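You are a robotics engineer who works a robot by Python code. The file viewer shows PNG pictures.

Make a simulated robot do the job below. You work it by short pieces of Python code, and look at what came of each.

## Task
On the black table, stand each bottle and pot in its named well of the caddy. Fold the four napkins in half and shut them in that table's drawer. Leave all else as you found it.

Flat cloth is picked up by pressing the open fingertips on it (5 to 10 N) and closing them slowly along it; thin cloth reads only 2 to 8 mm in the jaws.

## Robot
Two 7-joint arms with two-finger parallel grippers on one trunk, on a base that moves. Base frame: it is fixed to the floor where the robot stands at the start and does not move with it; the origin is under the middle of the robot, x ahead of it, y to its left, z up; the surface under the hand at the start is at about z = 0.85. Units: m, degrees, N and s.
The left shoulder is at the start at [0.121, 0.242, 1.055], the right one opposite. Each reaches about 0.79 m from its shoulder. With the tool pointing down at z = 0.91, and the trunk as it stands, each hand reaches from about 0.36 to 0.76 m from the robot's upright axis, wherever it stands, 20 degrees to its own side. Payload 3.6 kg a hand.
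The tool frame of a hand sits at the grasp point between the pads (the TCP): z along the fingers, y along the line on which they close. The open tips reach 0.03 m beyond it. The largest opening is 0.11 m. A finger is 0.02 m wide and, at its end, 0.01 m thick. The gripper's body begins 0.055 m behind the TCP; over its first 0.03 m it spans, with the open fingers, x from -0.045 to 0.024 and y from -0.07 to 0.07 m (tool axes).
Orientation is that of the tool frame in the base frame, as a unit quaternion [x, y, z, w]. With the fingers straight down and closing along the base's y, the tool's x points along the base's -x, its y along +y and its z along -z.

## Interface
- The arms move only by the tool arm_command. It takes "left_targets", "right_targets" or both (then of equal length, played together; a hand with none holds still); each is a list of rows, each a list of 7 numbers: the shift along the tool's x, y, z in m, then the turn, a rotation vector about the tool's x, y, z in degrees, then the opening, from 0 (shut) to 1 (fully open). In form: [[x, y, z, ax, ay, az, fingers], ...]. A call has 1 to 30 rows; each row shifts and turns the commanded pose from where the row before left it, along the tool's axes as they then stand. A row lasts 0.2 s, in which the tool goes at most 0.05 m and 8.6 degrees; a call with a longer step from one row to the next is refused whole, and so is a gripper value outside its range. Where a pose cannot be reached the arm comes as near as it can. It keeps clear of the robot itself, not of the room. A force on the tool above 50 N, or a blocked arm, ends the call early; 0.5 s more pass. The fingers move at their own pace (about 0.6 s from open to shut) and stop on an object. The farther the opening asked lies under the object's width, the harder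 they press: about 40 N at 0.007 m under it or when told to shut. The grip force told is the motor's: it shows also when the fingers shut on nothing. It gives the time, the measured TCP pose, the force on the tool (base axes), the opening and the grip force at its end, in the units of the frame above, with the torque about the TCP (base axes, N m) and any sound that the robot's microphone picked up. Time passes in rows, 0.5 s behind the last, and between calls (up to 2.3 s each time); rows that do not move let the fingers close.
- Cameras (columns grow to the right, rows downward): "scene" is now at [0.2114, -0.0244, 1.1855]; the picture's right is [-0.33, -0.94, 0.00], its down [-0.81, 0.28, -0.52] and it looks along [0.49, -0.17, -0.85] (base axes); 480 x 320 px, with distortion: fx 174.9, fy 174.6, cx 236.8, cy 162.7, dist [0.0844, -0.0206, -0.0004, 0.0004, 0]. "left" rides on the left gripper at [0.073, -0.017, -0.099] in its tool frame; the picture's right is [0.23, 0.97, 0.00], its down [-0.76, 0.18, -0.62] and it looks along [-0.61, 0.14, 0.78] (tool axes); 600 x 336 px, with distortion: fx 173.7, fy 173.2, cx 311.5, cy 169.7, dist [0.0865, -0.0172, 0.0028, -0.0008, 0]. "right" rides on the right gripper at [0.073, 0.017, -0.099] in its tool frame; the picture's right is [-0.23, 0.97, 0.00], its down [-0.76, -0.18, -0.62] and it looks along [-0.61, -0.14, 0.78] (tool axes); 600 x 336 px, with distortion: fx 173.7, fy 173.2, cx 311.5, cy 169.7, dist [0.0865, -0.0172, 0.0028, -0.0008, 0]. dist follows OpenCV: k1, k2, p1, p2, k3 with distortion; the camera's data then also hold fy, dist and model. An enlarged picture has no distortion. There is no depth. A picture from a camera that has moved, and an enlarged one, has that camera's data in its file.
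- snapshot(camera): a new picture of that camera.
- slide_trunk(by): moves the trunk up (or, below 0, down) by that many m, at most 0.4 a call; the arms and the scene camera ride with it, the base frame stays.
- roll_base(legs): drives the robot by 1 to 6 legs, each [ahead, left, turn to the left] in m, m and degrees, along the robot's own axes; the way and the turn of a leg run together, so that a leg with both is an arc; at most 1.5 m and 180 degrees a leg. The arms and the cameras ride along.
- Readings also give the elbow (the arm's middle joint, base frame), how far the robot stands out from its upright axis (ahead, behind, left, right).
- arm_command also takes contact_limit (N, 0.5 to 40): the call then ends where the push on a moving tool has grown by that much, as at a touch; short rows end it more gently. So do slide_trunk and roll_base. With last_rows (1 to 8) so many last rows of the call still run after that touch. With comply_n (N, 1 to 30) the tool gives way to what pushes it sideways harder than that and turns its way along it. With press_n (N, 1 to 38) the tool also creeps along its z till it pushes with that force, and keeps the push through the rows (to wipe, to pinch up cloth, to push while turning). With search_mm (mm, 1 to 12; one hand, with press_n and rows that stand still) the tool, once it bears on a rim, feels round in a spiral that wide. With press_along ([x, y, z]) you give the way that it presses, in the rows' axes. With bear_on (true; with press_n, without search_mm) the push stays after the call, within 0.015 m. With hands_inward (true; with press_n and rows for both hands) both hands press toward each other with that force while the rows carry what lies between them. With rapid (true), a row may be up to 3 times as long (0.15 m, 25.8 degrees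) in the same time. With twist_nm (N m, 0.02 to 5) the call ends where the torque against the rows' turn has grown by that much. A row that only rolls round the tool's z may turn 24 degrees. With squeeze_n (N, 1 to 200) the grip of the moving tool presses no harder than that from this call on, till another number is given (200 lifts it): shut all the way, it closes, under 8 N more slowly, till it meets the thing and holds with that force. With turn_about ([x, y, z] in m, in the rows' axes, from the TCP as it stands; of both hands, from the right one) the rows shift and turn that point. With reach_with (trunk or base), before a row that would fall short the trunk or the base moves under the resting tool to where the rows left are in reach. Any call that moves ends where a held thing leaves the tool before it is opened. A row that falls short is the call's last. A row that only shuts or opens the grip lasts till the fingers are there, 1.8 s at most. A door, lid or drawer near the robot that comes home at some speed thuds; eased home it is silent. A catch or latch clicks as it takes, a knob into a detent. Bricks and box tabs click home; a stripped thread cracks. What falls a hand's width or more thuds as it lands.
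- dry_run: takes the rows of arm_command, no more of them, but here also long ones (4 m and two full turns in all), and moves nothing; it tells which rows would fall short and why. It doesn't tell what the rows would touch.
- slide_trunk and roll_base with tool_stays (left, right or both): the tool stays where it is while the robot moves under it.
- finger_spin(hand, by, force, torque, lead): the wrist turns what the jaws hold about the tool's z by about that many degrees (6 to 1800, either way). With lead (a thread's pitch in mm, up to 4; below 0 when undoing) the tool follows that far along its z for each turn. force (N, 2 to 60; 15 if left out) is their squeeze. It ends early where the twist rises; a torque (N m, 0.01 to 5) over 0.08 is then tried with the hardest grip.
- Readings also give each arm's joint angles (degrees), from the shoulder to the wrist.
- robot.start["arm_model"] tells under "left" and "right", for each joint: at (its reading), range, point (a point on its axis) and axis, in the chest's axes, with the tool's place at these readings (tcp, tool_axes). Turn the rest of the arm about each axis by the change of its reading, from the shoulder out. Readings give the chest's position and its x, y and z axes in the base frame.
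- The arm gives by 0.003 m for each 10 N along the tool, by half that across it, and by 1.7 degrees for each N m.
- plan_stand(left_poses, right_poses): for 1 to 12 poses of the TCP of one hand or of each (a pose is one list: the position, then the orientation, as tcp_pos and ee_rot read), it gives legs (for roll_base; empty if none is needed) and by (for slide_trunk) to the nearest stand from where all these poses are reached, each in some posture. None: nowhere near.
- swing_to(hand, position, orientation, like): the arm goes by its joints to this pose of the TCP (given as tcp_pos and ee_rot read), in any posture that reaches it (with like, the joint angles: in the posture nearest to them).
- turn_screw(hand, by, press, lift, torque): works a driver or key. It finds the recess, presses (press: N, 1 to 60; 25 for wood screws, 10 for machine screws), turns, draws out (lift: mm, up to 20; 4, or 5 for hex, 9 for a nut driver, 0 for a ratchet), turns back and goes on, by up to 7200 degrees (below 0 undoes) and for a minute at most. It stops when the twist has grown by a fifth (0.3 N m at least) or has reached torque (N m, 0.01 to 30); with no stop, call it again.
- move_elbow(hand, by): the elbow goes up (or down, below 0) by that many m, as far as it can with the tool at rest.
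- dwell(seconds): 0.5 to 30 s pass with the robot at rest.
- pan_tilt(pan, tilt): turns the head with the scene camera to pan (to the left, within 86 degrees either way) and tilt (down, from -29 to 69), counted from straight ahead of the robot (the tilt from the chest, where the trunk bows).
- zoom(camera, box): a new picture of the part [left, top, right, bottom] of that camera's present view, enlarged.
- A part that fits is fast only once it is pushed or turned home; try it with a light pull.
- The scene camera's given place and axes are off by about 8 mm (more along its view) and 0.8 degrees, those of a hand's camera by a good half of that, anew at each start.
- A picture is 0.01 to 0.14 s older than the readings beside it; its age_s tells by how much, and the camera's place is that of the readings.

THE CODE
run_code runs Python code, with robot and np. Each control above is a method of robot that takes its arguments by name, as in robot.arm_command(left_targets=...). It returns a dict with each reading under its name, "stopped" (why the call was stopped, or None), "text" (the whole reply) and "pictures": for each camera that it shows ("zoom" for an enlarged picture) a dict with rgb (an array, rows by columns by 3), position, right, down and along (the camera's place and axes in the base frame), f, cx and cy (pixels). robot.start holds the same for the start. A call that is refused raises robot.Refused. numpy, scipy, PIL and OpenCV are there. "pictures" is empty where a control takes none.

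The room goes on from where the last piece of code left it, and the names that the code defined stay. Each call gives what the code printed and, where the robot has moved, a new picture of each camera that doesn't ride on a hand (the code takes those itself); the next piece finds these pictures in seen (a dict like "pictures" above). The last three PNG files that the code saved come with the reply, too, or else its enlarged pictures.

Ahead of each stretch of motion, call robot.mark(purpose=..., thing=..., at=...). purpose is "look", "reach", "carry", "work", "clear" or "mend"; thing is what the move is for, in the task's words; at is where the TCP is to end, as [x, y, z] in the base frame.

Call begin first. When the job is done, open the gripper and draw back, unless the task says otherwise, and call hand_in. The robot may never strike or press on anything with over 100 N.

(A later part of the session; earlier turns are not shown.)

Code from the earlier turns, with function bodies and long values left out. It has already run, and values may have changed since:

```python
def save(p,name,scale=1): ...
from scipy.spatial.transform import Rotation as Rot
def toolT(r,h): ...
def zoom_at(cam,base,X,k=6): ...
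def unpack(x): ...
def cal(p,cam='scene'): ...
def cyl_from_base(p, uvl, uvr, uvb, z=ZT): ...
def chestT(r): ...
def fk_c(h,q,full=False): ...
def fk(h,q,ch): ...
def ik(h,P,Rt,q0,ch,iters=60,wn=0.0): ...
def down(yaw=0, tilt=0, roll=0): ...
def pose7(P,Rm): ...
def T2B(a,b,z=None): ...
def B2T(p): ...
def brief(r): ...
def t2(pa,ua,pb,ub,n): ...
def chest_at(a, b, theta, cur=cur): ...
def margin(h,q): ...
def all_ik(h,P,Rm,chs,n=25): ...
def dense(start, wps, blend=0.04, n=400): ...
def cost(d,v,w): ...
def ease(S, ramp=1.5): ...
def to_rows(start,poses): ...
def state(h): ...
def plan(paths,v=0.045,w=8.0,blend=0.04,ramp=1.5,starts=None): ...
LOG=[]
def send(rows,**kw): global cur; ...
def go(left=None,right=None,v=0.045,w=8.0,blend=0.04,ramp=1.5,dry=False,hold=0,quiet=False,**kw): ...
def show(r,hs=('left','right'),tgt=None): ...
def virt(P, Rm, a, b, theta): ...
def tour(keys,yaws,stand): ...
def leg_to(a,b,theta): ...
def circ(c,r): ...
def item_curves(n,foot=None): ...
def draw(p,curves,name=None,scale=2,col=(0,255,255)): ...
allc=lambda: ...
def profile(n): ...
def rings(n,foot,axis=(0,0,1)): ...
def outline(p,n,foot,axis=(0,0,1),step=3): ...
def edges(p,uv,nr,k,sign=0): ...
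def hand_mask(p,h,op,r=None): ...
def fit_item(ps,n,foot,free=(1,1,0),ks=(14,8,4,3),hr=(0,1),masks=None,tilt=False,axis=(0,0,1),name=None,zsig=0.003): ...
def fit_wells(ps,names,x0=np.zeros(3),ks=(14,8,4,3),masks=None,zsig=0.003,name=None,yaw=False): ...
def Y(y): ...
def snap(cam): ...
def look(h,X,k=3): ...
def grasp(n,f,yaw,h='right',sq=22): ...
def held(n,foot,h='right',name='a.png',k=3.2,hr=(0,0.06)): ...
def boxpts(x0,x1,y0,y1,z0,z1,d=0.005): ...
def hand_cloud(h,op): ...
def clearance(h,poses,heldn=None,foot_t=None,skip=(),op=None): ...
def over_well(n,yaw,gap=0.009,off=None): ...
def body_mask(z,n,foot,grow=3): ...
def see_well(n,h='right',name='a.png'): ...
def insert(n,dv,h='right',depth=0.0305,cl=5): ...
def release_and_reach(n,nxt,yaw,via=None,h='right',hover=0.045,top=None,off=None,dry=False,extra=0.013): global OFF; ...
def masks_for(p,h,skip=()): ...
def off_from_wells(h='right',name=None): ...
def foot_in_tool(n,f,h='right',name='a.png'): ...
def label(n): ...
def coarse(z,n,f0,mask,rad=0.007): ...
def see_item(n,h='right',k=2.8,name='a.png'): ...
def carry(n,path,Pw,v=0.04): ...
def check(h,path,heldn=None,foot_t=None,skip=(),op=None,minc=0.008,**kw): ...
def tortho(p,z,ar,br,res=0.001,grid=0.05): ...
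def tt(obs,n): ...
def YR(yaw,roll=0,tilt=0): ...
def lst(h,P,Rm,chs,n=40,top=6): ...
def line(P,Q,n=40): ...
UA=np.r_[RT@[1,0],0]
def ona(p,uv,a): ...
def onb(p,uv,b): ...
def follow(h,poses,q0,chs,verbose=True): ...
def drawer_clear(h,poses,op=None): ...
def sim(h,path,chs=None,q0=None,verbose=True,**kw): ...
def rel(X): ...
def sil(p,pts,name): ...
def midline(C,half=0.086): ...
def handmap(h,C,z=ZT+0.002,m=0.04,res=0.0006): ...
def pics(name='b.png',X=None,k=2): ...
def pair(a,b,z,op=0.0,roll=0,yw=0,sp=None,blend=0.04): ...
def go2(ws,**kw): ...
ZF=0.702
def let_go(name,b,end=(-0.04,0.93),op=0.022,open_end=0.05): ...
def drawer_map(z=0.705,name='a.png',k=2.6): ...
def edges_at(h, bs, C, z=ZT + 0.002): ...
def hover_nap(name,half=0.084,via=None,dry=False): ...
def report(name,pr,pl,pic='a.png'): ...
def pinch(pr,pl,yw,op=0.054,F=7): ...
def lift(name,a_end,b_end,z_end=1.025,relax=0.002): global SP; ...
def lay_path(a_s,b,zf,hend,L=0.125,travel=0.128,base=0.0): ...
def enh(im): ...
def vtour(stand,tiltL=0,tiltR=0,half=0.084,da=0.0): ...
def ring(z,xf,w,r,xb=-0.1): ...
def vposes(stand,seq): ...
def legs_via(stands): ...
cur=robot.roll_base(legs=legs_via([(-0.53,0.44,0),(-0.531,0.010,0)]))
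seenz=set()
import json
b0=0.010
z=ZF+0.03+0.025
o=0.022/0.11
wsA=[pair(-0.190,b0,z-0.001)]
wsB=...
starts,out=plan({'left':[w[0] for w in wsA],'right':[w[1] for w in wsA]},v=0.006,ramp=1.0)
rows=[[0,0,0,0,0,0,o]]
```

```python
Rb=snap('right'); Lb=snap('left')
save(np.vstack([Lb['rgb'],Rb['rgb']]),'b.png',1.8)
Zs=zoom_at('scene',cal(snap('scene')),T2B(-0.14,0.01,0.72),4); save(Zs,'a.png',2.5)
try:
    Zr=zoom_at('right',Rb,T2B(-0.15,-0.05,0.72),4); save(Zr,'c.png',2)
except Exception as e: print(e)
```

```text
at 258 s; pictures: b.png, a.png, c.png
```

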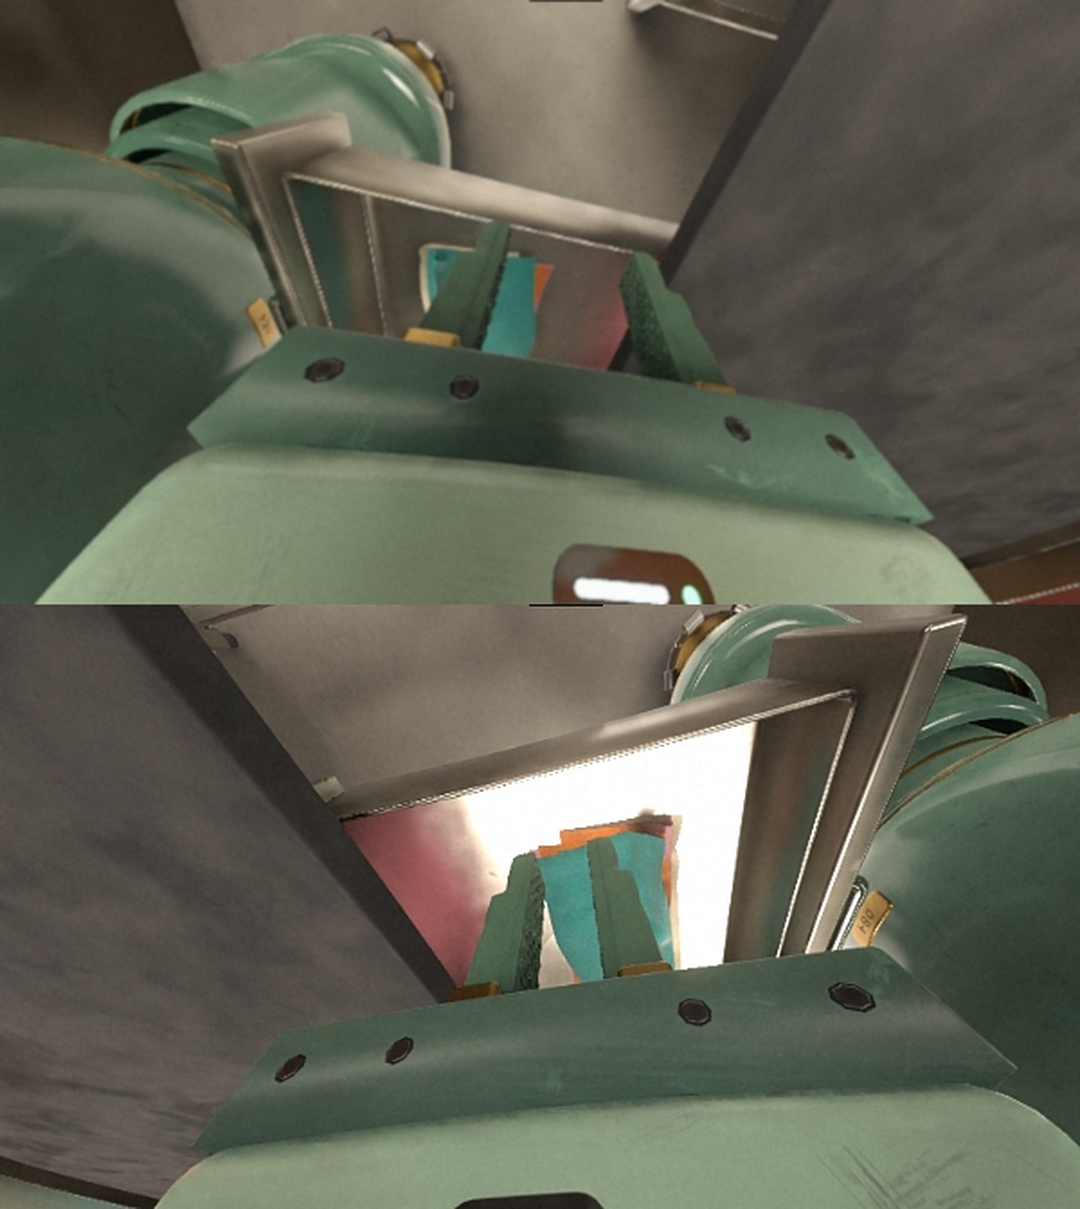

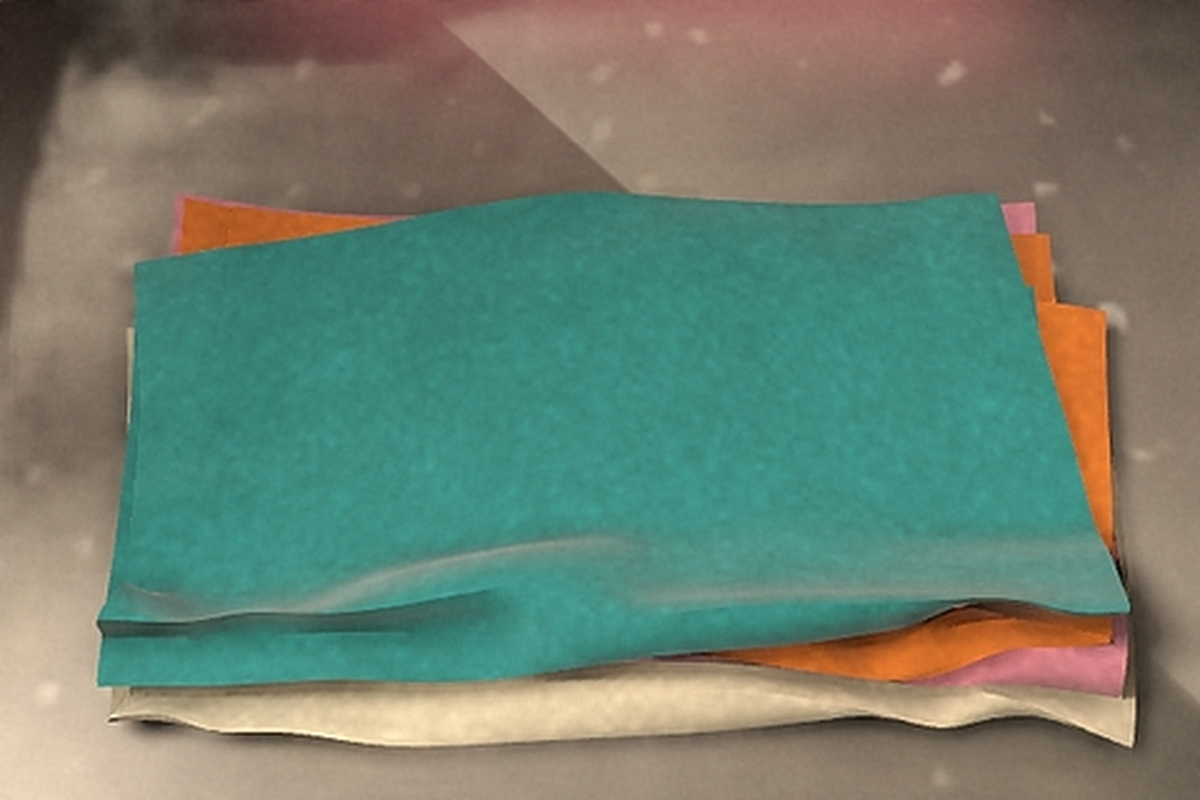

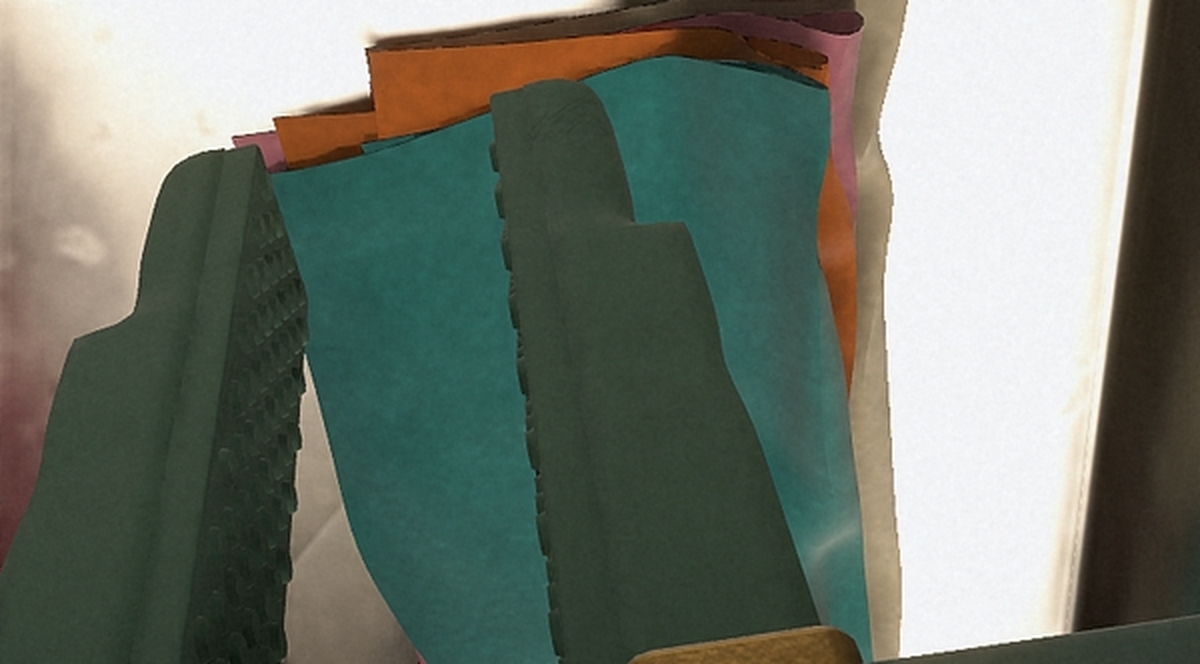

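```python
for r_ in LOG:
    if 115<r_['clock']<135: print(r_['clock'],np.round(B2T(r_['right_tcp_pos']),4),r_['right_tcp_pos'][2],r_['right_force'],r_['right_opening'],r_['stopped'])
def chest_h(z):
    t=(z-1.05)/(1.191-1.05); x=max(0,0.11+t*(0.053-0.11)); p=max(0,17.3+t*(8.3-17.3))
    x0,y0,h0=cur['robot x, y, heading']; Rz=Rot.from_euler('z',h0,degrees=True).as_matrix()
    return np.array([x0,y0,0])+Rz@np.array([x,0,z]),Rz@Rot.from_euler('y',p,degrees=True).as_matrix()
def tip(a,b,z,roll,op=0.0,blend=0.03):
    R_=YR(90,roll); return (T2B(a,b,z)-0.03*R_[:,2],R_,op,blend)
print(YR(90,-50)[:,2]@UA)
bp=-0.165
pathA=[tip(-0.25,bp-0.005,0.862,0),tip(-0.325,bp,0.85,-5),tip(-0.322,bp,0.782,-10)]
pathB=[tip(-0.30,bp,0.780,-12),tip(-0.15,bp,0.772,-35),tip(-0.02,bp,0.765,-50)]
for zc in(1.22,1.27,1.32):
    print('chest',zc); ch=chest_h(zc); q=np.array(cur['right_joint angles']); P,Rm=toolT(cur,'right')
    for zz in np.linspace(1.05,zc,6): q,e,er=ik('right',P,Rm,q,chest_h(zz))
    starts,out=plan({'right':pathA+pathB},v=0.06); follow('right',out['right'],q,ch,True)
starts,out=plan({'right':pathA},v=0.01); print(drawer_clear('right',out['right'],op=0.002))
starts,out=plan({'right':[tip(0.002,bp,0.765,-50)]},v=0.01); print(drawer_clear('right',out['right'][-1:],op=0.002))
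```

```text
117.8 [-0.2071  0.0071] 0.7804 [2.7, -5.6, 3.3] 0.0118 None
123.5 [-0.3401  0.0064] 0.7813 [2.2, -6.9, 2.1] 0.0118 None
125.1 [-0.34    0.0066] 0.7815 [0.2, -0.1, 0.0] 0.0296 None
129.8 [-0.0203  0.2145] 1.0963 [0.4, -0.1, -0.5] 0.0491 None
133.9 [0.1492 0.2199] 0.9058 [-0.1, 0.1, -0.4] 0.0491 None
0.7660444431189781
chest 1.22
[-0.138 -0.179] 0.893 [ 76.  47. -92. 117. 100. -97.  10.] 0.0 0.0
[-0.19  -0.175] 0.893 [ 75.  50. -95. 127.  96. -98.  19.] 0.0 0.0
[-0.245 -0.171] 0.891 [  73.   52.  -98.  137.   92. -100.   29.] 0.0 0.0
[-0.3   -0.167] 0.884 [  78.   45. -111.  137.   88.  -96.   37.] 0.0292 6.7
[-0.327 -0.165] 0.842 [  76.   38. -126.  137.   67.  -92.   50.] 0.0315 5.3
[-0.299 -0.165] 0.809 [  72.   42. -128.  138.   51.  -93.   52.] 0.0 0.0
[-0.258 -0.165] 0.805 [  73.   42. -127.  135.   45.  -93.   51.] 0.0 0.0
[-0.213 -0.165] 0.801 [  73.   41. -126.  129.   39.  -91.   51.] 0.0 0.0
[-0.168 -0.165] 0.797 [  73.   40. -126.  123.   32.  -88.   50.] 0.0 0.0
[-0.113 -0.165] 0.791 [  74.   38. -125.  114.   26.  -82.   49.] 0.0 0.0
[-0.062 -0.165] 0.786 [  74.   35. -124.  105.   20.  -77.   49.] 0.0 0.0
[-0.043 -0.165] 0.784 [  74.   33. -124.  101.   18.  -75.   50.] 0.0 0.0
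chest 1.27
[-0.138 -0.179] 0.893 [ 68.  44. -93. 107.  93. -91.   3.] 0.0 0.0
[-0.19  -0.175] 0.893 [ 66.  47. -95. 118.  89. -92.  12.] 0.0 0.0
[-0.245 -0.171] 0.891 [ 64.  49. -99. 128.  84. -94.  22.] 0.0 0.0
[-0.3   -0.167] 0.884 [  59.   50. -103.  137.   72.  -98.   33.] 0.0001 0.0
[-0.327 -0.165] 0.842 [  50.   49. -107.  135.   55.  -97.   37.] 0.0 0.0
[-0.299 -0.165] 0.809 [  48.   47. -107.  127.   46.  -90.   34.] 0.0 0.0
[-0.258 -0.165] 0.805 [  48.   46. -106.  123.   39.  -87.   33.] 0.0 0.0
[-0.213 -0.165] 0.801 [  49.   44. -106.  117.   32.  -84.   33.] 0.0 0.0
[-0.168 -0.165] 0.797 [  50.   42. -105.  111.   24.  -80.   33.] 0.0 0.0
[-0.113 -0.165] 0.791 [  51.   39. -104.  101.   17.  -73.   32.] 0.0 0.0
[-0.062 -0.165] 0.786 [  52.   34. -103.   90.   10.  -66.   33.] 0.0 0.0
[-0.043 -0.165] 0.784 [  52.   33. -103.   86.    7.  -64.   34.] 0.0 0.0
chest 1.32
[-0.138 -0.179] 0.893 [ 60.  39. -93.  95.  88. -84.  -5.] 0.0 0.0
[-0.19  -0.175] 0.893 [ 58.  43. -96. 106.  84. -85.   4.] 0.0 0.0
[-0.245 -0.171] 0.891 [ 56.  46. -99. 117.  77. -87.  14.] 0.0 0.0
[-0.3   -0.167] 0.884 [  50.   48. -102.  126.   65.  -90.   25.] 0.0001 0.0
[-0.327 -0.165] 0.842 [  43.   46. -105.  123.   49.  -87.   29.] 0.0 0.0
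[-0.299 -0.165] 0.809 [  41.   43. -105.  114.   41.  -80.   27.] 0.0 0.0
[-0.258 -0.165] 0.805 [  41.   42. -104.  110.   34.  -77.   27.] 0.0 0.0
[-0.213 -0.165] 0.801 [  41.   40. -103.  104.   27.  -74.   27.] 0.0 0.0
[-0.168 -0.165] 0.797 [  42.   37. -102.   97.   18.  -69.   29.] 0.0 0.0
[-0.113 -0.165] 0.791 [  43.   33. -101.   86.   11.  -62.   30.] 0.0 0.0
[-0.062 -0.165] 0.786 [  44.   28. -100.   73.    2.  -55.   32.] 0.0001 0.0
[-0.043 -0.165] 0.784 [  44.   25. -100.   68.   -1.  -52.   34.] 0.0 0.0
{'front': (0.0171, 28), 'left': (0.3442, 28), 'right': (0.0393, 28), 'top': (0.1123, 0), 'handle': (0.0851, 28)}
{'front': (0.0967, 0), 'left': (0.334, 0), 'right': (0.005, 0), 'top': (0.0216, 0), 'handle': (0.1436, 0)}
at 258 s; pictures: none, as the robot has not moved
```

```python
robot.mark(purpose='reach', thing='drawer', at=list(map(float,pathA[-1][0])))
cur=robot.slide_trunk(by=0.26,tool_stays='right'); brief(cur); print(cur['chest axes'])
print(B2T(cur['right_tcp_pos']),B2T(cur['left_tcp_pos']))
d=go(right=pathA+pathB,v=0.05,dry=True)
```

```text
t 262.4 stopped None base [-0.1294, -0.0125, -8.1] chest [-0.1083, -0.0207, 1.3098] out [0.51, 0.31, 0.53, 0.48]
  left [0.3532, 0.1694, 1.1886] [0.753, 0.657, 0.001, 0.002] F [-0.3, 0.1, -0.5] T [-0.02, -0.04, -0.01] op 0.054 0.1 q [102.8, 51.0, -89.5, 104.0, 137.3, -118.0, 3.6]
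  right [0.2536, -0.2627, 0.8932] [-0.658, 0.753, 0.003, -0.002] F [0.4, 0.0, 0.0] T [0.03, 0.06, 0.01] op 0.0216 0.2 q [64.1, 39.5, -92.5, 97.5, 89.5, -86.5, -2.7]
[[0.9883, -0.1405, -0.0599], [0.1407, 0.99, -0.0001], [0.0593, -0.0083, 0.9982]]
[-0.1203 -0.1807] [-0.0803  0.2609]
13 rows: every row is in reach
at 262 s; pictures: scene
```

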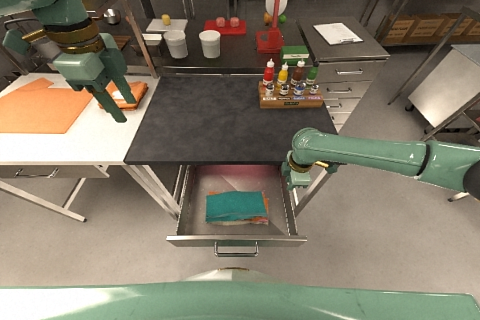

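```python
Z=cal(zoom_at('scene',cal(snap('scene')),T2B(-0.22,0.0,0.81),2.6)); save(tortho(Z,0.813,(-0.38,0.06),(-0.28,0.28),0.0005,0.02),'a.png')
```

```text
at 262 s; pictures: a.png
```

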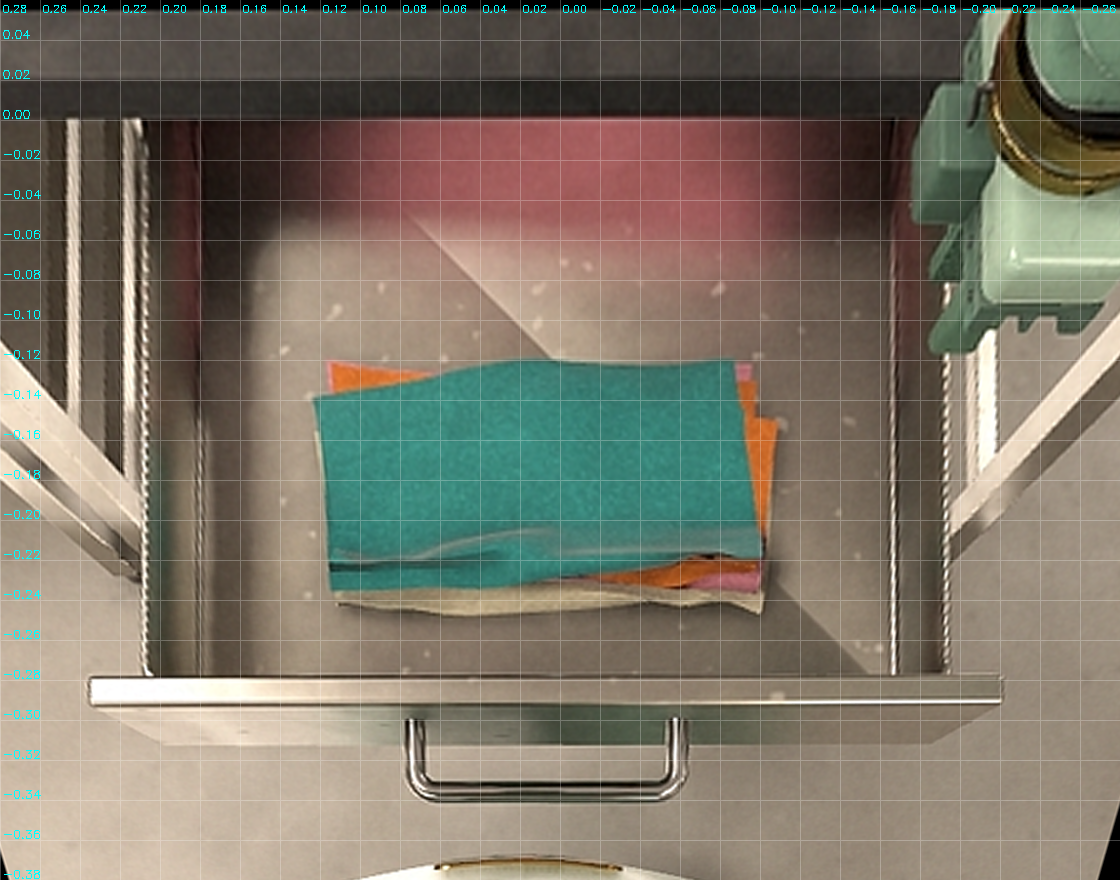

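```python
bp=-0.16
pathA=[tip(-0.25,bp-0.008,0.862,0,op=0.0),tip(-0.327,bp,0.85,-5),tip(-0.324,bp,0.782,-10,blend=0.012),tip(-0.312,bp,0.780,-12)]
pathB=[tip(-0.15,bp,0.772,-35),tip(-0.016,bp,0.765,-50)]
d=go(right=pathA+pathB,v=0.04,dry=True)
if 'every row is in reach' in d['text']:
    robot.mark(purpose='reach', thing='drawer', at=list(map(float,pathA[-1][0])))
    r=go(right=pathA,v=0.04,ramp=2.0)
    if not r['stopped']:
        robot.mark(purpose='work', thing='drawer', at=list(map(float,tip(0.004,bp,0.765,-50)[0])))
        r=go(right=pathB,v=0.018,ramp=4); brief(r)
save(snap('right')['rgb'],'b.png',1.8)
Z=cal(zoom_at('scene',cal(snap('scene')),T2B(-0.02,0.0,0.78),2.6)); save(Z,'a.png',2.5)
```

```text
16 rows: every row is in reach
t 264.7 stopped None chest [-0.1081, -0.0207, 1.3098]
  right [ 0.0606 -0.215   0.8091] tab [-0.318  -0.1596] err mm [ 0.3  0.3 -0.2] deg [ 0.   -0.21 -0.11] F [0.4, 0.1, -0.2] T [0.0, 0.06, 0.01] op 0.0 27.6 q [  41.   43. -107.  120.   39.  -87.   34.]
  >> right joints allow a turn about the tool's z of: [220.0, -230.0]
t 269.1 stopped None chest [-0.1083, -0.0209, 1.3102]
  right [ 0.3364 -0.2522  0.7851] tab [-0.0397 -0.1591] err mm [-0.6  1.   0.8] deg [0.19 0.02 0.1 ] F [-2.9, 0.4, -0.7] T [0.02, 0.06, 0.04] op 0.0 27.6 q [  49.   27. -104.   75.    2.  -59.   37.]
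  >> right joints allow a turn about the tool's z of: [230.0, -240.0]
t 269.1 stopped None base [-0.1294, -0.0125, -8.1] chest [-0.1083, -0.0209, 1.3102] out [0.53, 0.31, 0.53, 0.43]
  left [0.3531, 0.1693, 1.1896] [0.753, 0.657, 0.001, 0.002] F [-0.2, 0.1, -0.7] T [-0.02, -0.04, 0.0] op 0.054 0.0 q [102.8, 51.1, -89.5, 104.1, 137.3, -118.1, 3.6]
  right [0.3364, -0.2522, 0.7851] [-0.596, 0.683, -0.317, 0.279] F [-2.9, 0.4, -0.7] T [0.02, 0.06, 0.04] op 0.0 27.6 q [49.0, 26.8, -103.8, 75.1, 2.0, -58.9, 36.9]
  >> right joints allow a turn about the tool's z of: [230.0, -240.0]
at 269 s; pictures: scene, b.png, a.png
```

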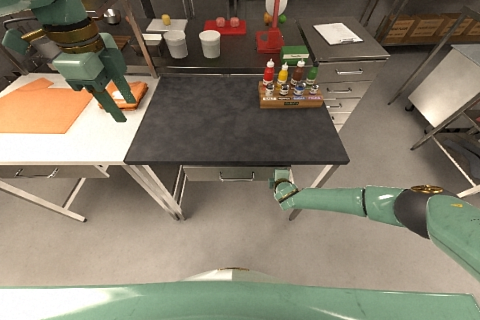

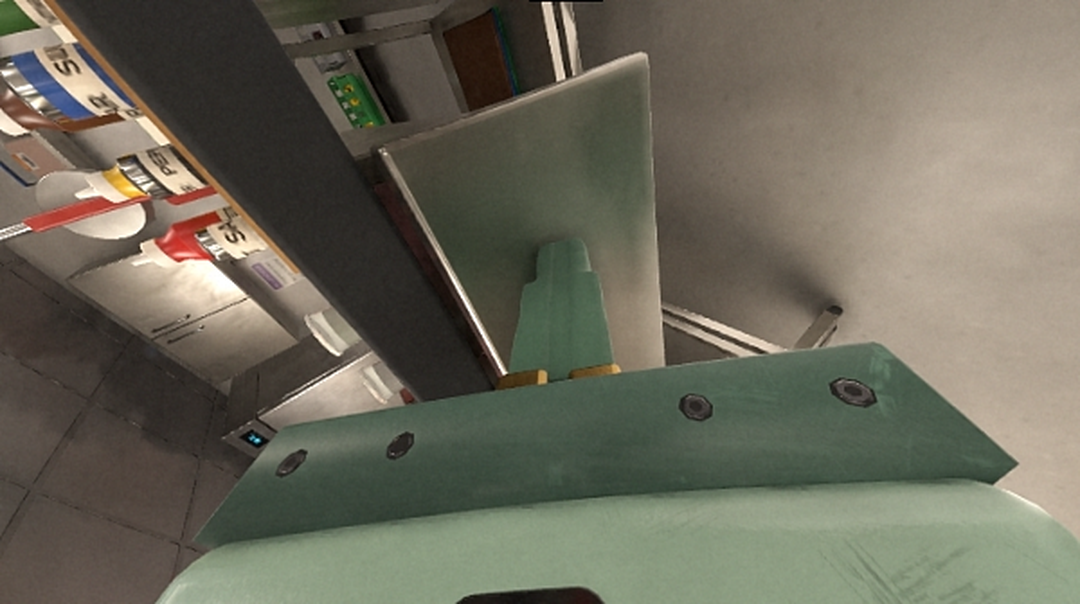

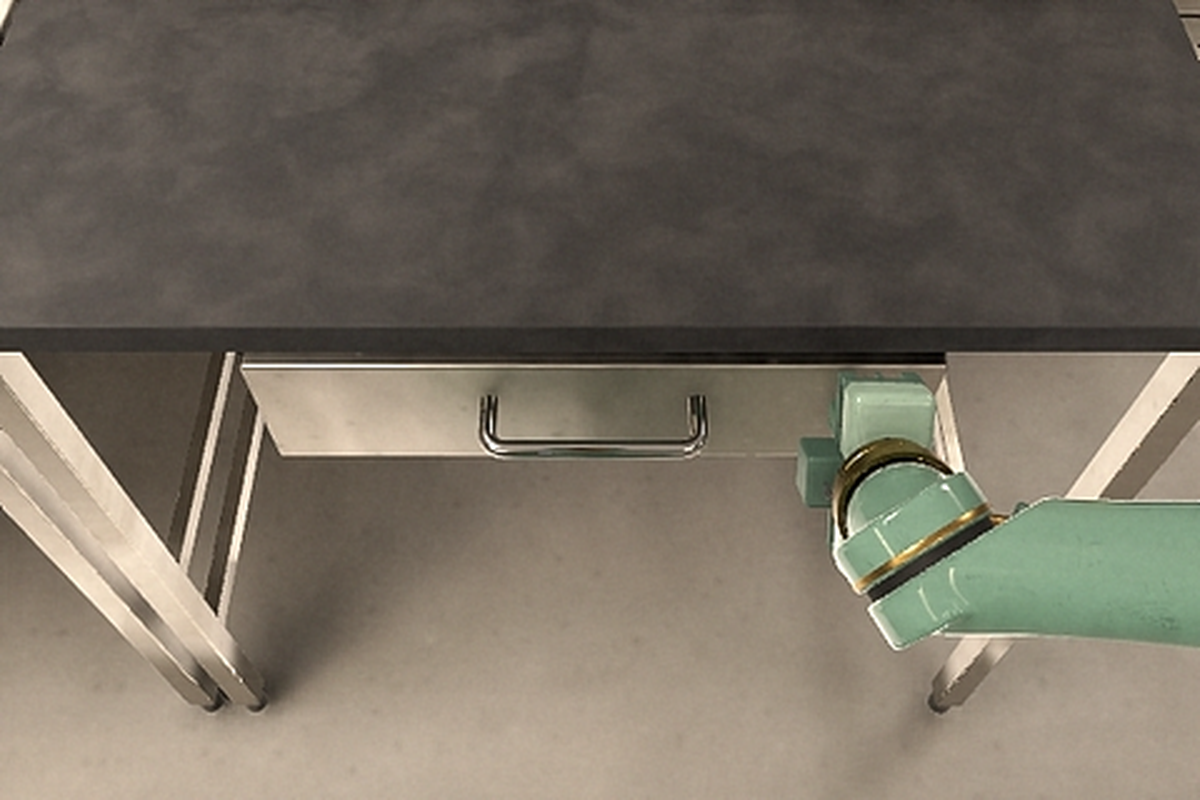

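```python
robot.mark(purpose='work', thing='drawer', at=list(map(float,tip(0.005,bp,0.765,-50)[0])))
starts,out=plan({'right':[tip(0.016,bp,0.765,-50)]},v=0.003,ramp=0.5)
rows={'right':to_rows(starts['right'],out['right'])}; print(len(rows['right']))
r=send(rows,contact_limit=8); brief(r)
P,Rm=toolT(cur,'right'); print('tip',B2T(P+0.03*Rm[:,2]))
save(snap('right')['rgb'],'b.png',1.8)
Z=cal(zoom_at('scene',cal(snap('scene')),T2B(-0.02,0.0,0.78),2.6)); save(tortho(Z,0.771,(-0.12,0.10),(-0.28,0.28),0.0005,0.02),'a.png')
```

```text
12
t 271.5 stopped stopped in row 10 (right hand): the force on the tool changed by as much as was asked; the commanded pose now lies on the row's line, as far along as the tool got base [-0.1293, -0.0125, -8.1] chest [-0.1086, -0.0207, 1.3102] out [0.55, 0.31, 0.53, 0.42]
  left [0.3528, 0.1695, 1.1895] [0.753, 0.657, 0.001, 0.002] F [-0.3, 0.3, -0.8] T [-0.06, -0.04, 0.0] op 0.054 0.1 q [102.8, 51.1, -89.5, 104.1, 137.3, -118.0, 3.6]
  right [0.3552, -0.2564, 0.7835] [-0.597, 0.683, -0.317, 0.278] F [-2.0, -0.6, 0.4] T [0.0, 0.04, 0.02] op 0.0 27.6 q [50.0, 24.9, -103.6, 70.3, 2.3, -55.0, 35.3]
  >> right joints allow a turn about the tool's z of: [230.0, -240.0]
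  >> heard: click
  >> stopped in row 10 (right hand): the force on the tool changed by as much as was asked; the commanded pose now lies on the row's line, as far along as the tool got
tip [ 0.0024 -0.1606]
at 272 s; pictures: scene, b.png, a.png
```

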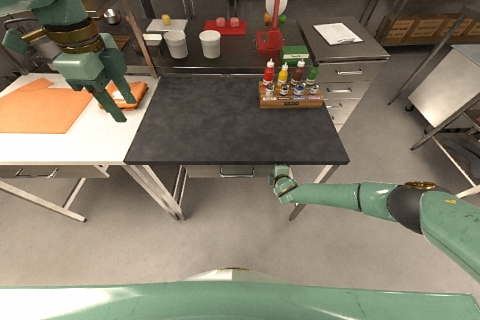

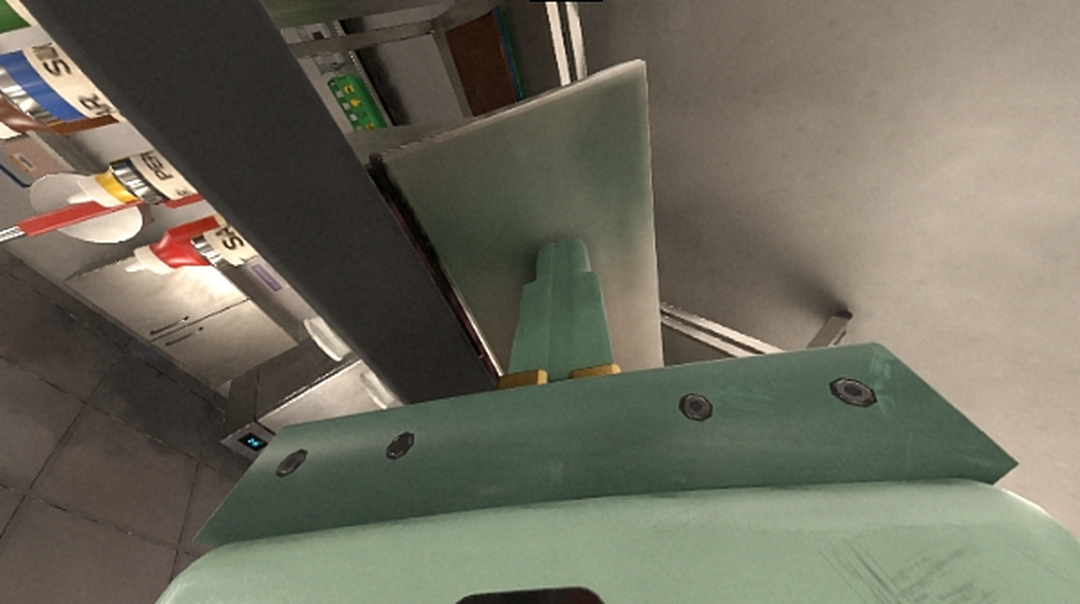

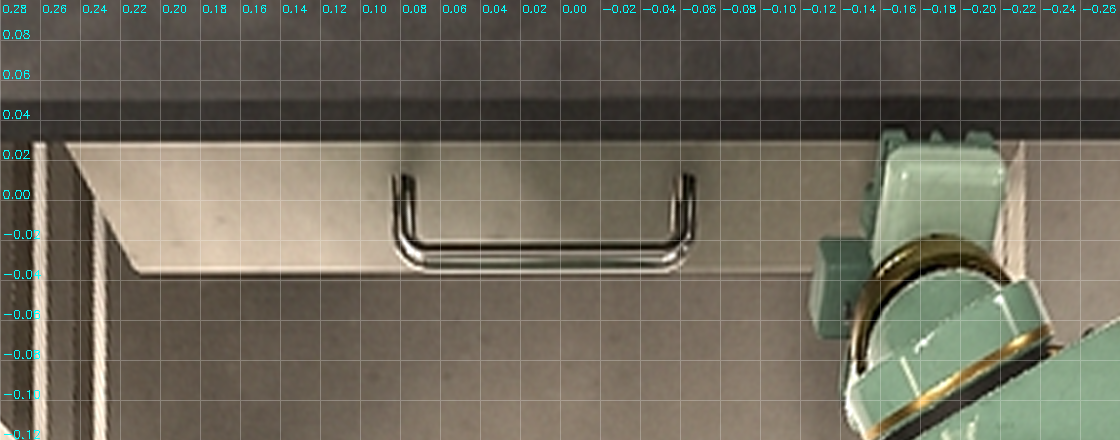

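```python
pr_=[tip(-0.05,bp,0.775,-50,op=0.1,blend=0.02),(T2B(-0.15,-0.22,0.92),YR(90,-25),1.0)]
Pl,Rl=toolT(cur,'left')
pl_=[(Pl-0.02*UA,None,0.7),(T2B(-0.14,0.26,1.16),None,1.0)]
d=go(left=pl_,right=pr_,v=0.04,dry=True)
if 'every row is in reach' in d['text']:
    robot.mark(purpose='clear', thing='drawer', at=list(map(float,pr_[-1][0])))
    r=go(left=pl_,right=pr_,v=0.04,ramp=2.5,hold=1); brief(r)
S=cal(snap('scene'))
Z=cal(zoom_at('scene',S,T2B(-0.02,0.0,0.78),2.6)); save(tortho(Z,0.771,(-0.12,0.10),(-0.28,0.28),0.0005,0.02),'a.png')
save(zoom_at('scene',S,T2B(0.38,-0.27,0.93),5),'b.png',2.5)
save(S,'c.png',2.5)
```

```text
7 rows: every row is in reach
t 273.5 stopped None chest [-0.1079, -0.0208, 1.3096]
  left [0.2943 0.1761 1.1595] tab [-0.1395  0.2596] err mm [ 0.4 -0.5 -0.5] deg [ 0.08 -0.09  0.09] F [-0.1, -0.1, -0.4] T [0.01, -0.02, 0.0] op 0.1079 0.2 q [ 100.   58.  -90.  120.  133. -114.   10.]
  right [ 0.2195 -0.2965  0.9206] tab [-0.1495 -0.2188] err mm [0.7 1.1 0.6] deg [-0.03 -0.31 -0.01] F [0.5, -0.3, -0.2] T [0.04, 0.06, 0.03] op 0.1096 0.0 q [  64.   55. -102.  123.   50.  -79.   18.]
  >> left joints allow a turn about the tool's z of: [210.0, -190.0]
  >> right joints allow a turn about the tool's z of: [220.0, -210.0]
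t 273.5 stopped None base [-0.1294, -0.0125, -8.1] chest [-0.1079, -0.0208, 1.3096] out [0.46, 0.31, 0.55, 0.55]
  left [0.2943, 0.1761, 1.1595] [0.753, 0.658, 0.002, 0.002] F [-0.1, -0.1, -0.4] T [0.01, -0.02, 0.0] op 0.1079 0.2 q [100.5, 58.2, -90.4, 119.8, 133.1, -113.5, 9.5]
  right [0.2195, -0.2965, 0.9206] [-0.641, 0.735, -0.165, 0.144] F [0.5, -0.3, -0.2] T [0.04, 0.06, 0.03] op 0.1096 0.0 q [63.7, 54.7, -101.6, 122.6, 50.0, -78.8, 17.8]
  >> left joints allow a turn about the tool's z of: [210.0, -190.0]
  >> right joints allow a turn about the tool's z of: [220.0, -210.0]
at 273 s; pictures: scene, a.png, b.png, c.png
```

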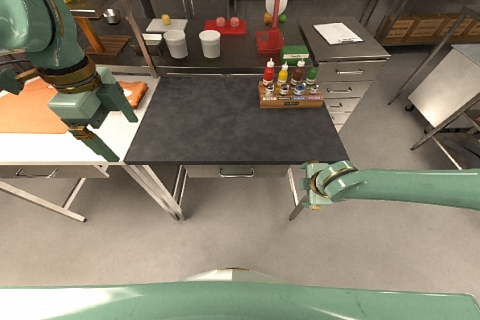

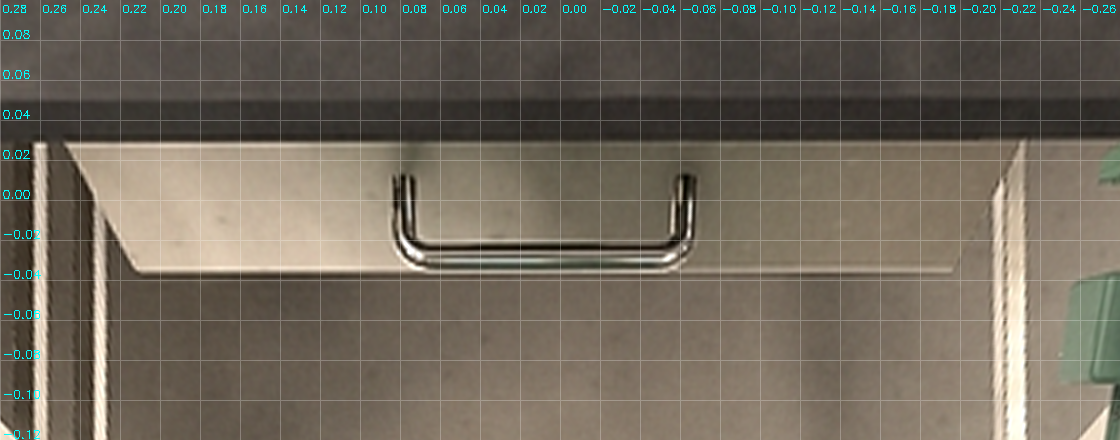

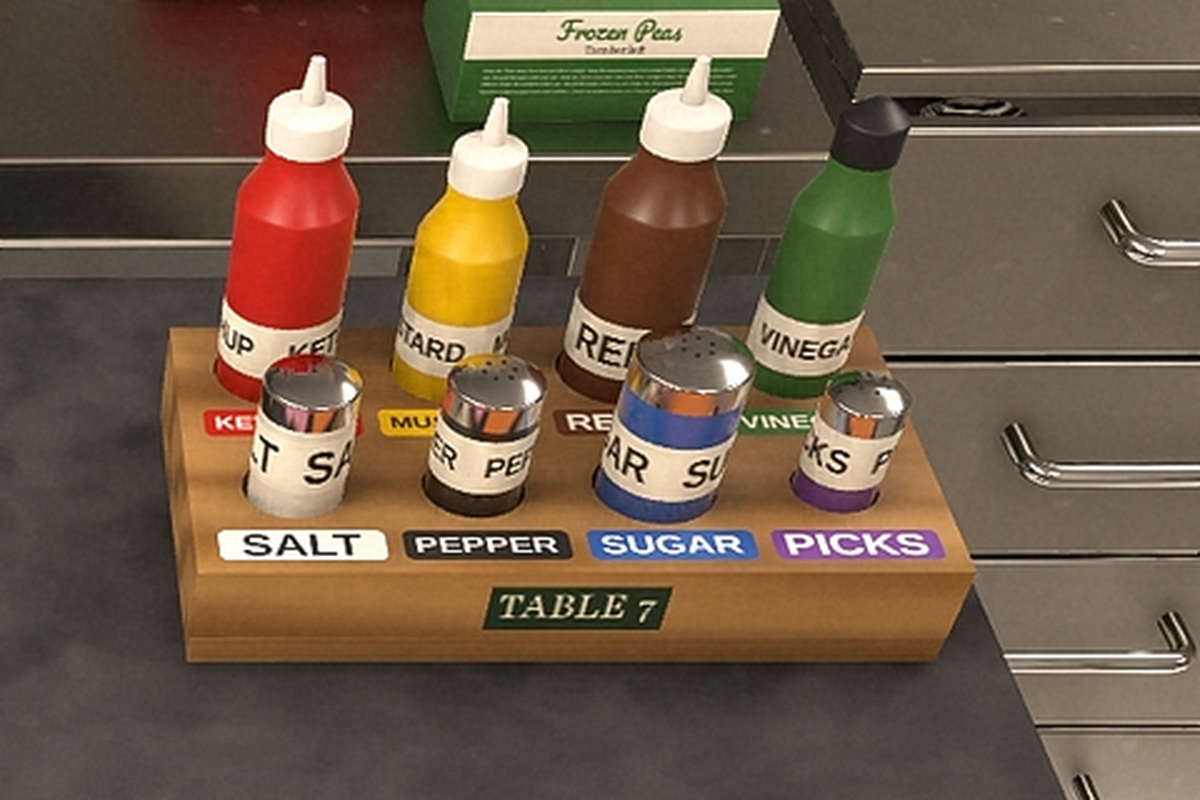

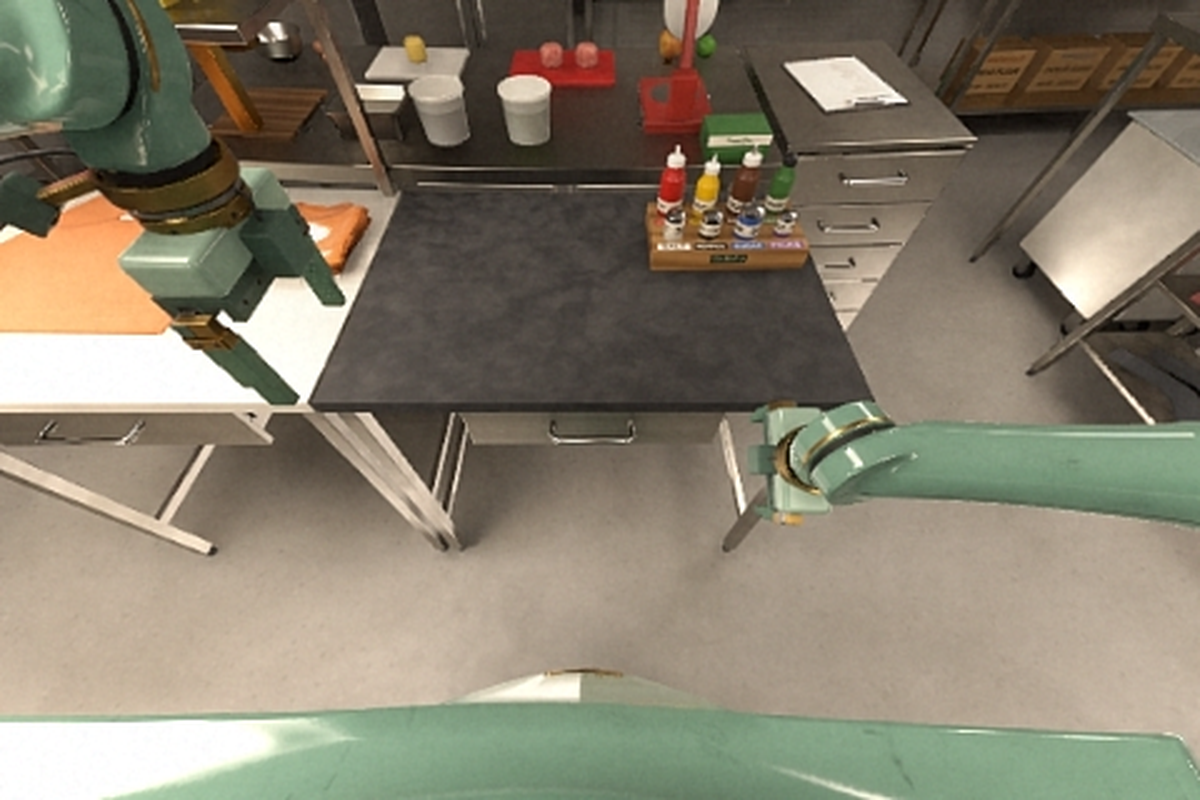

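Request:
hand_in()

```text
Handed in.
```

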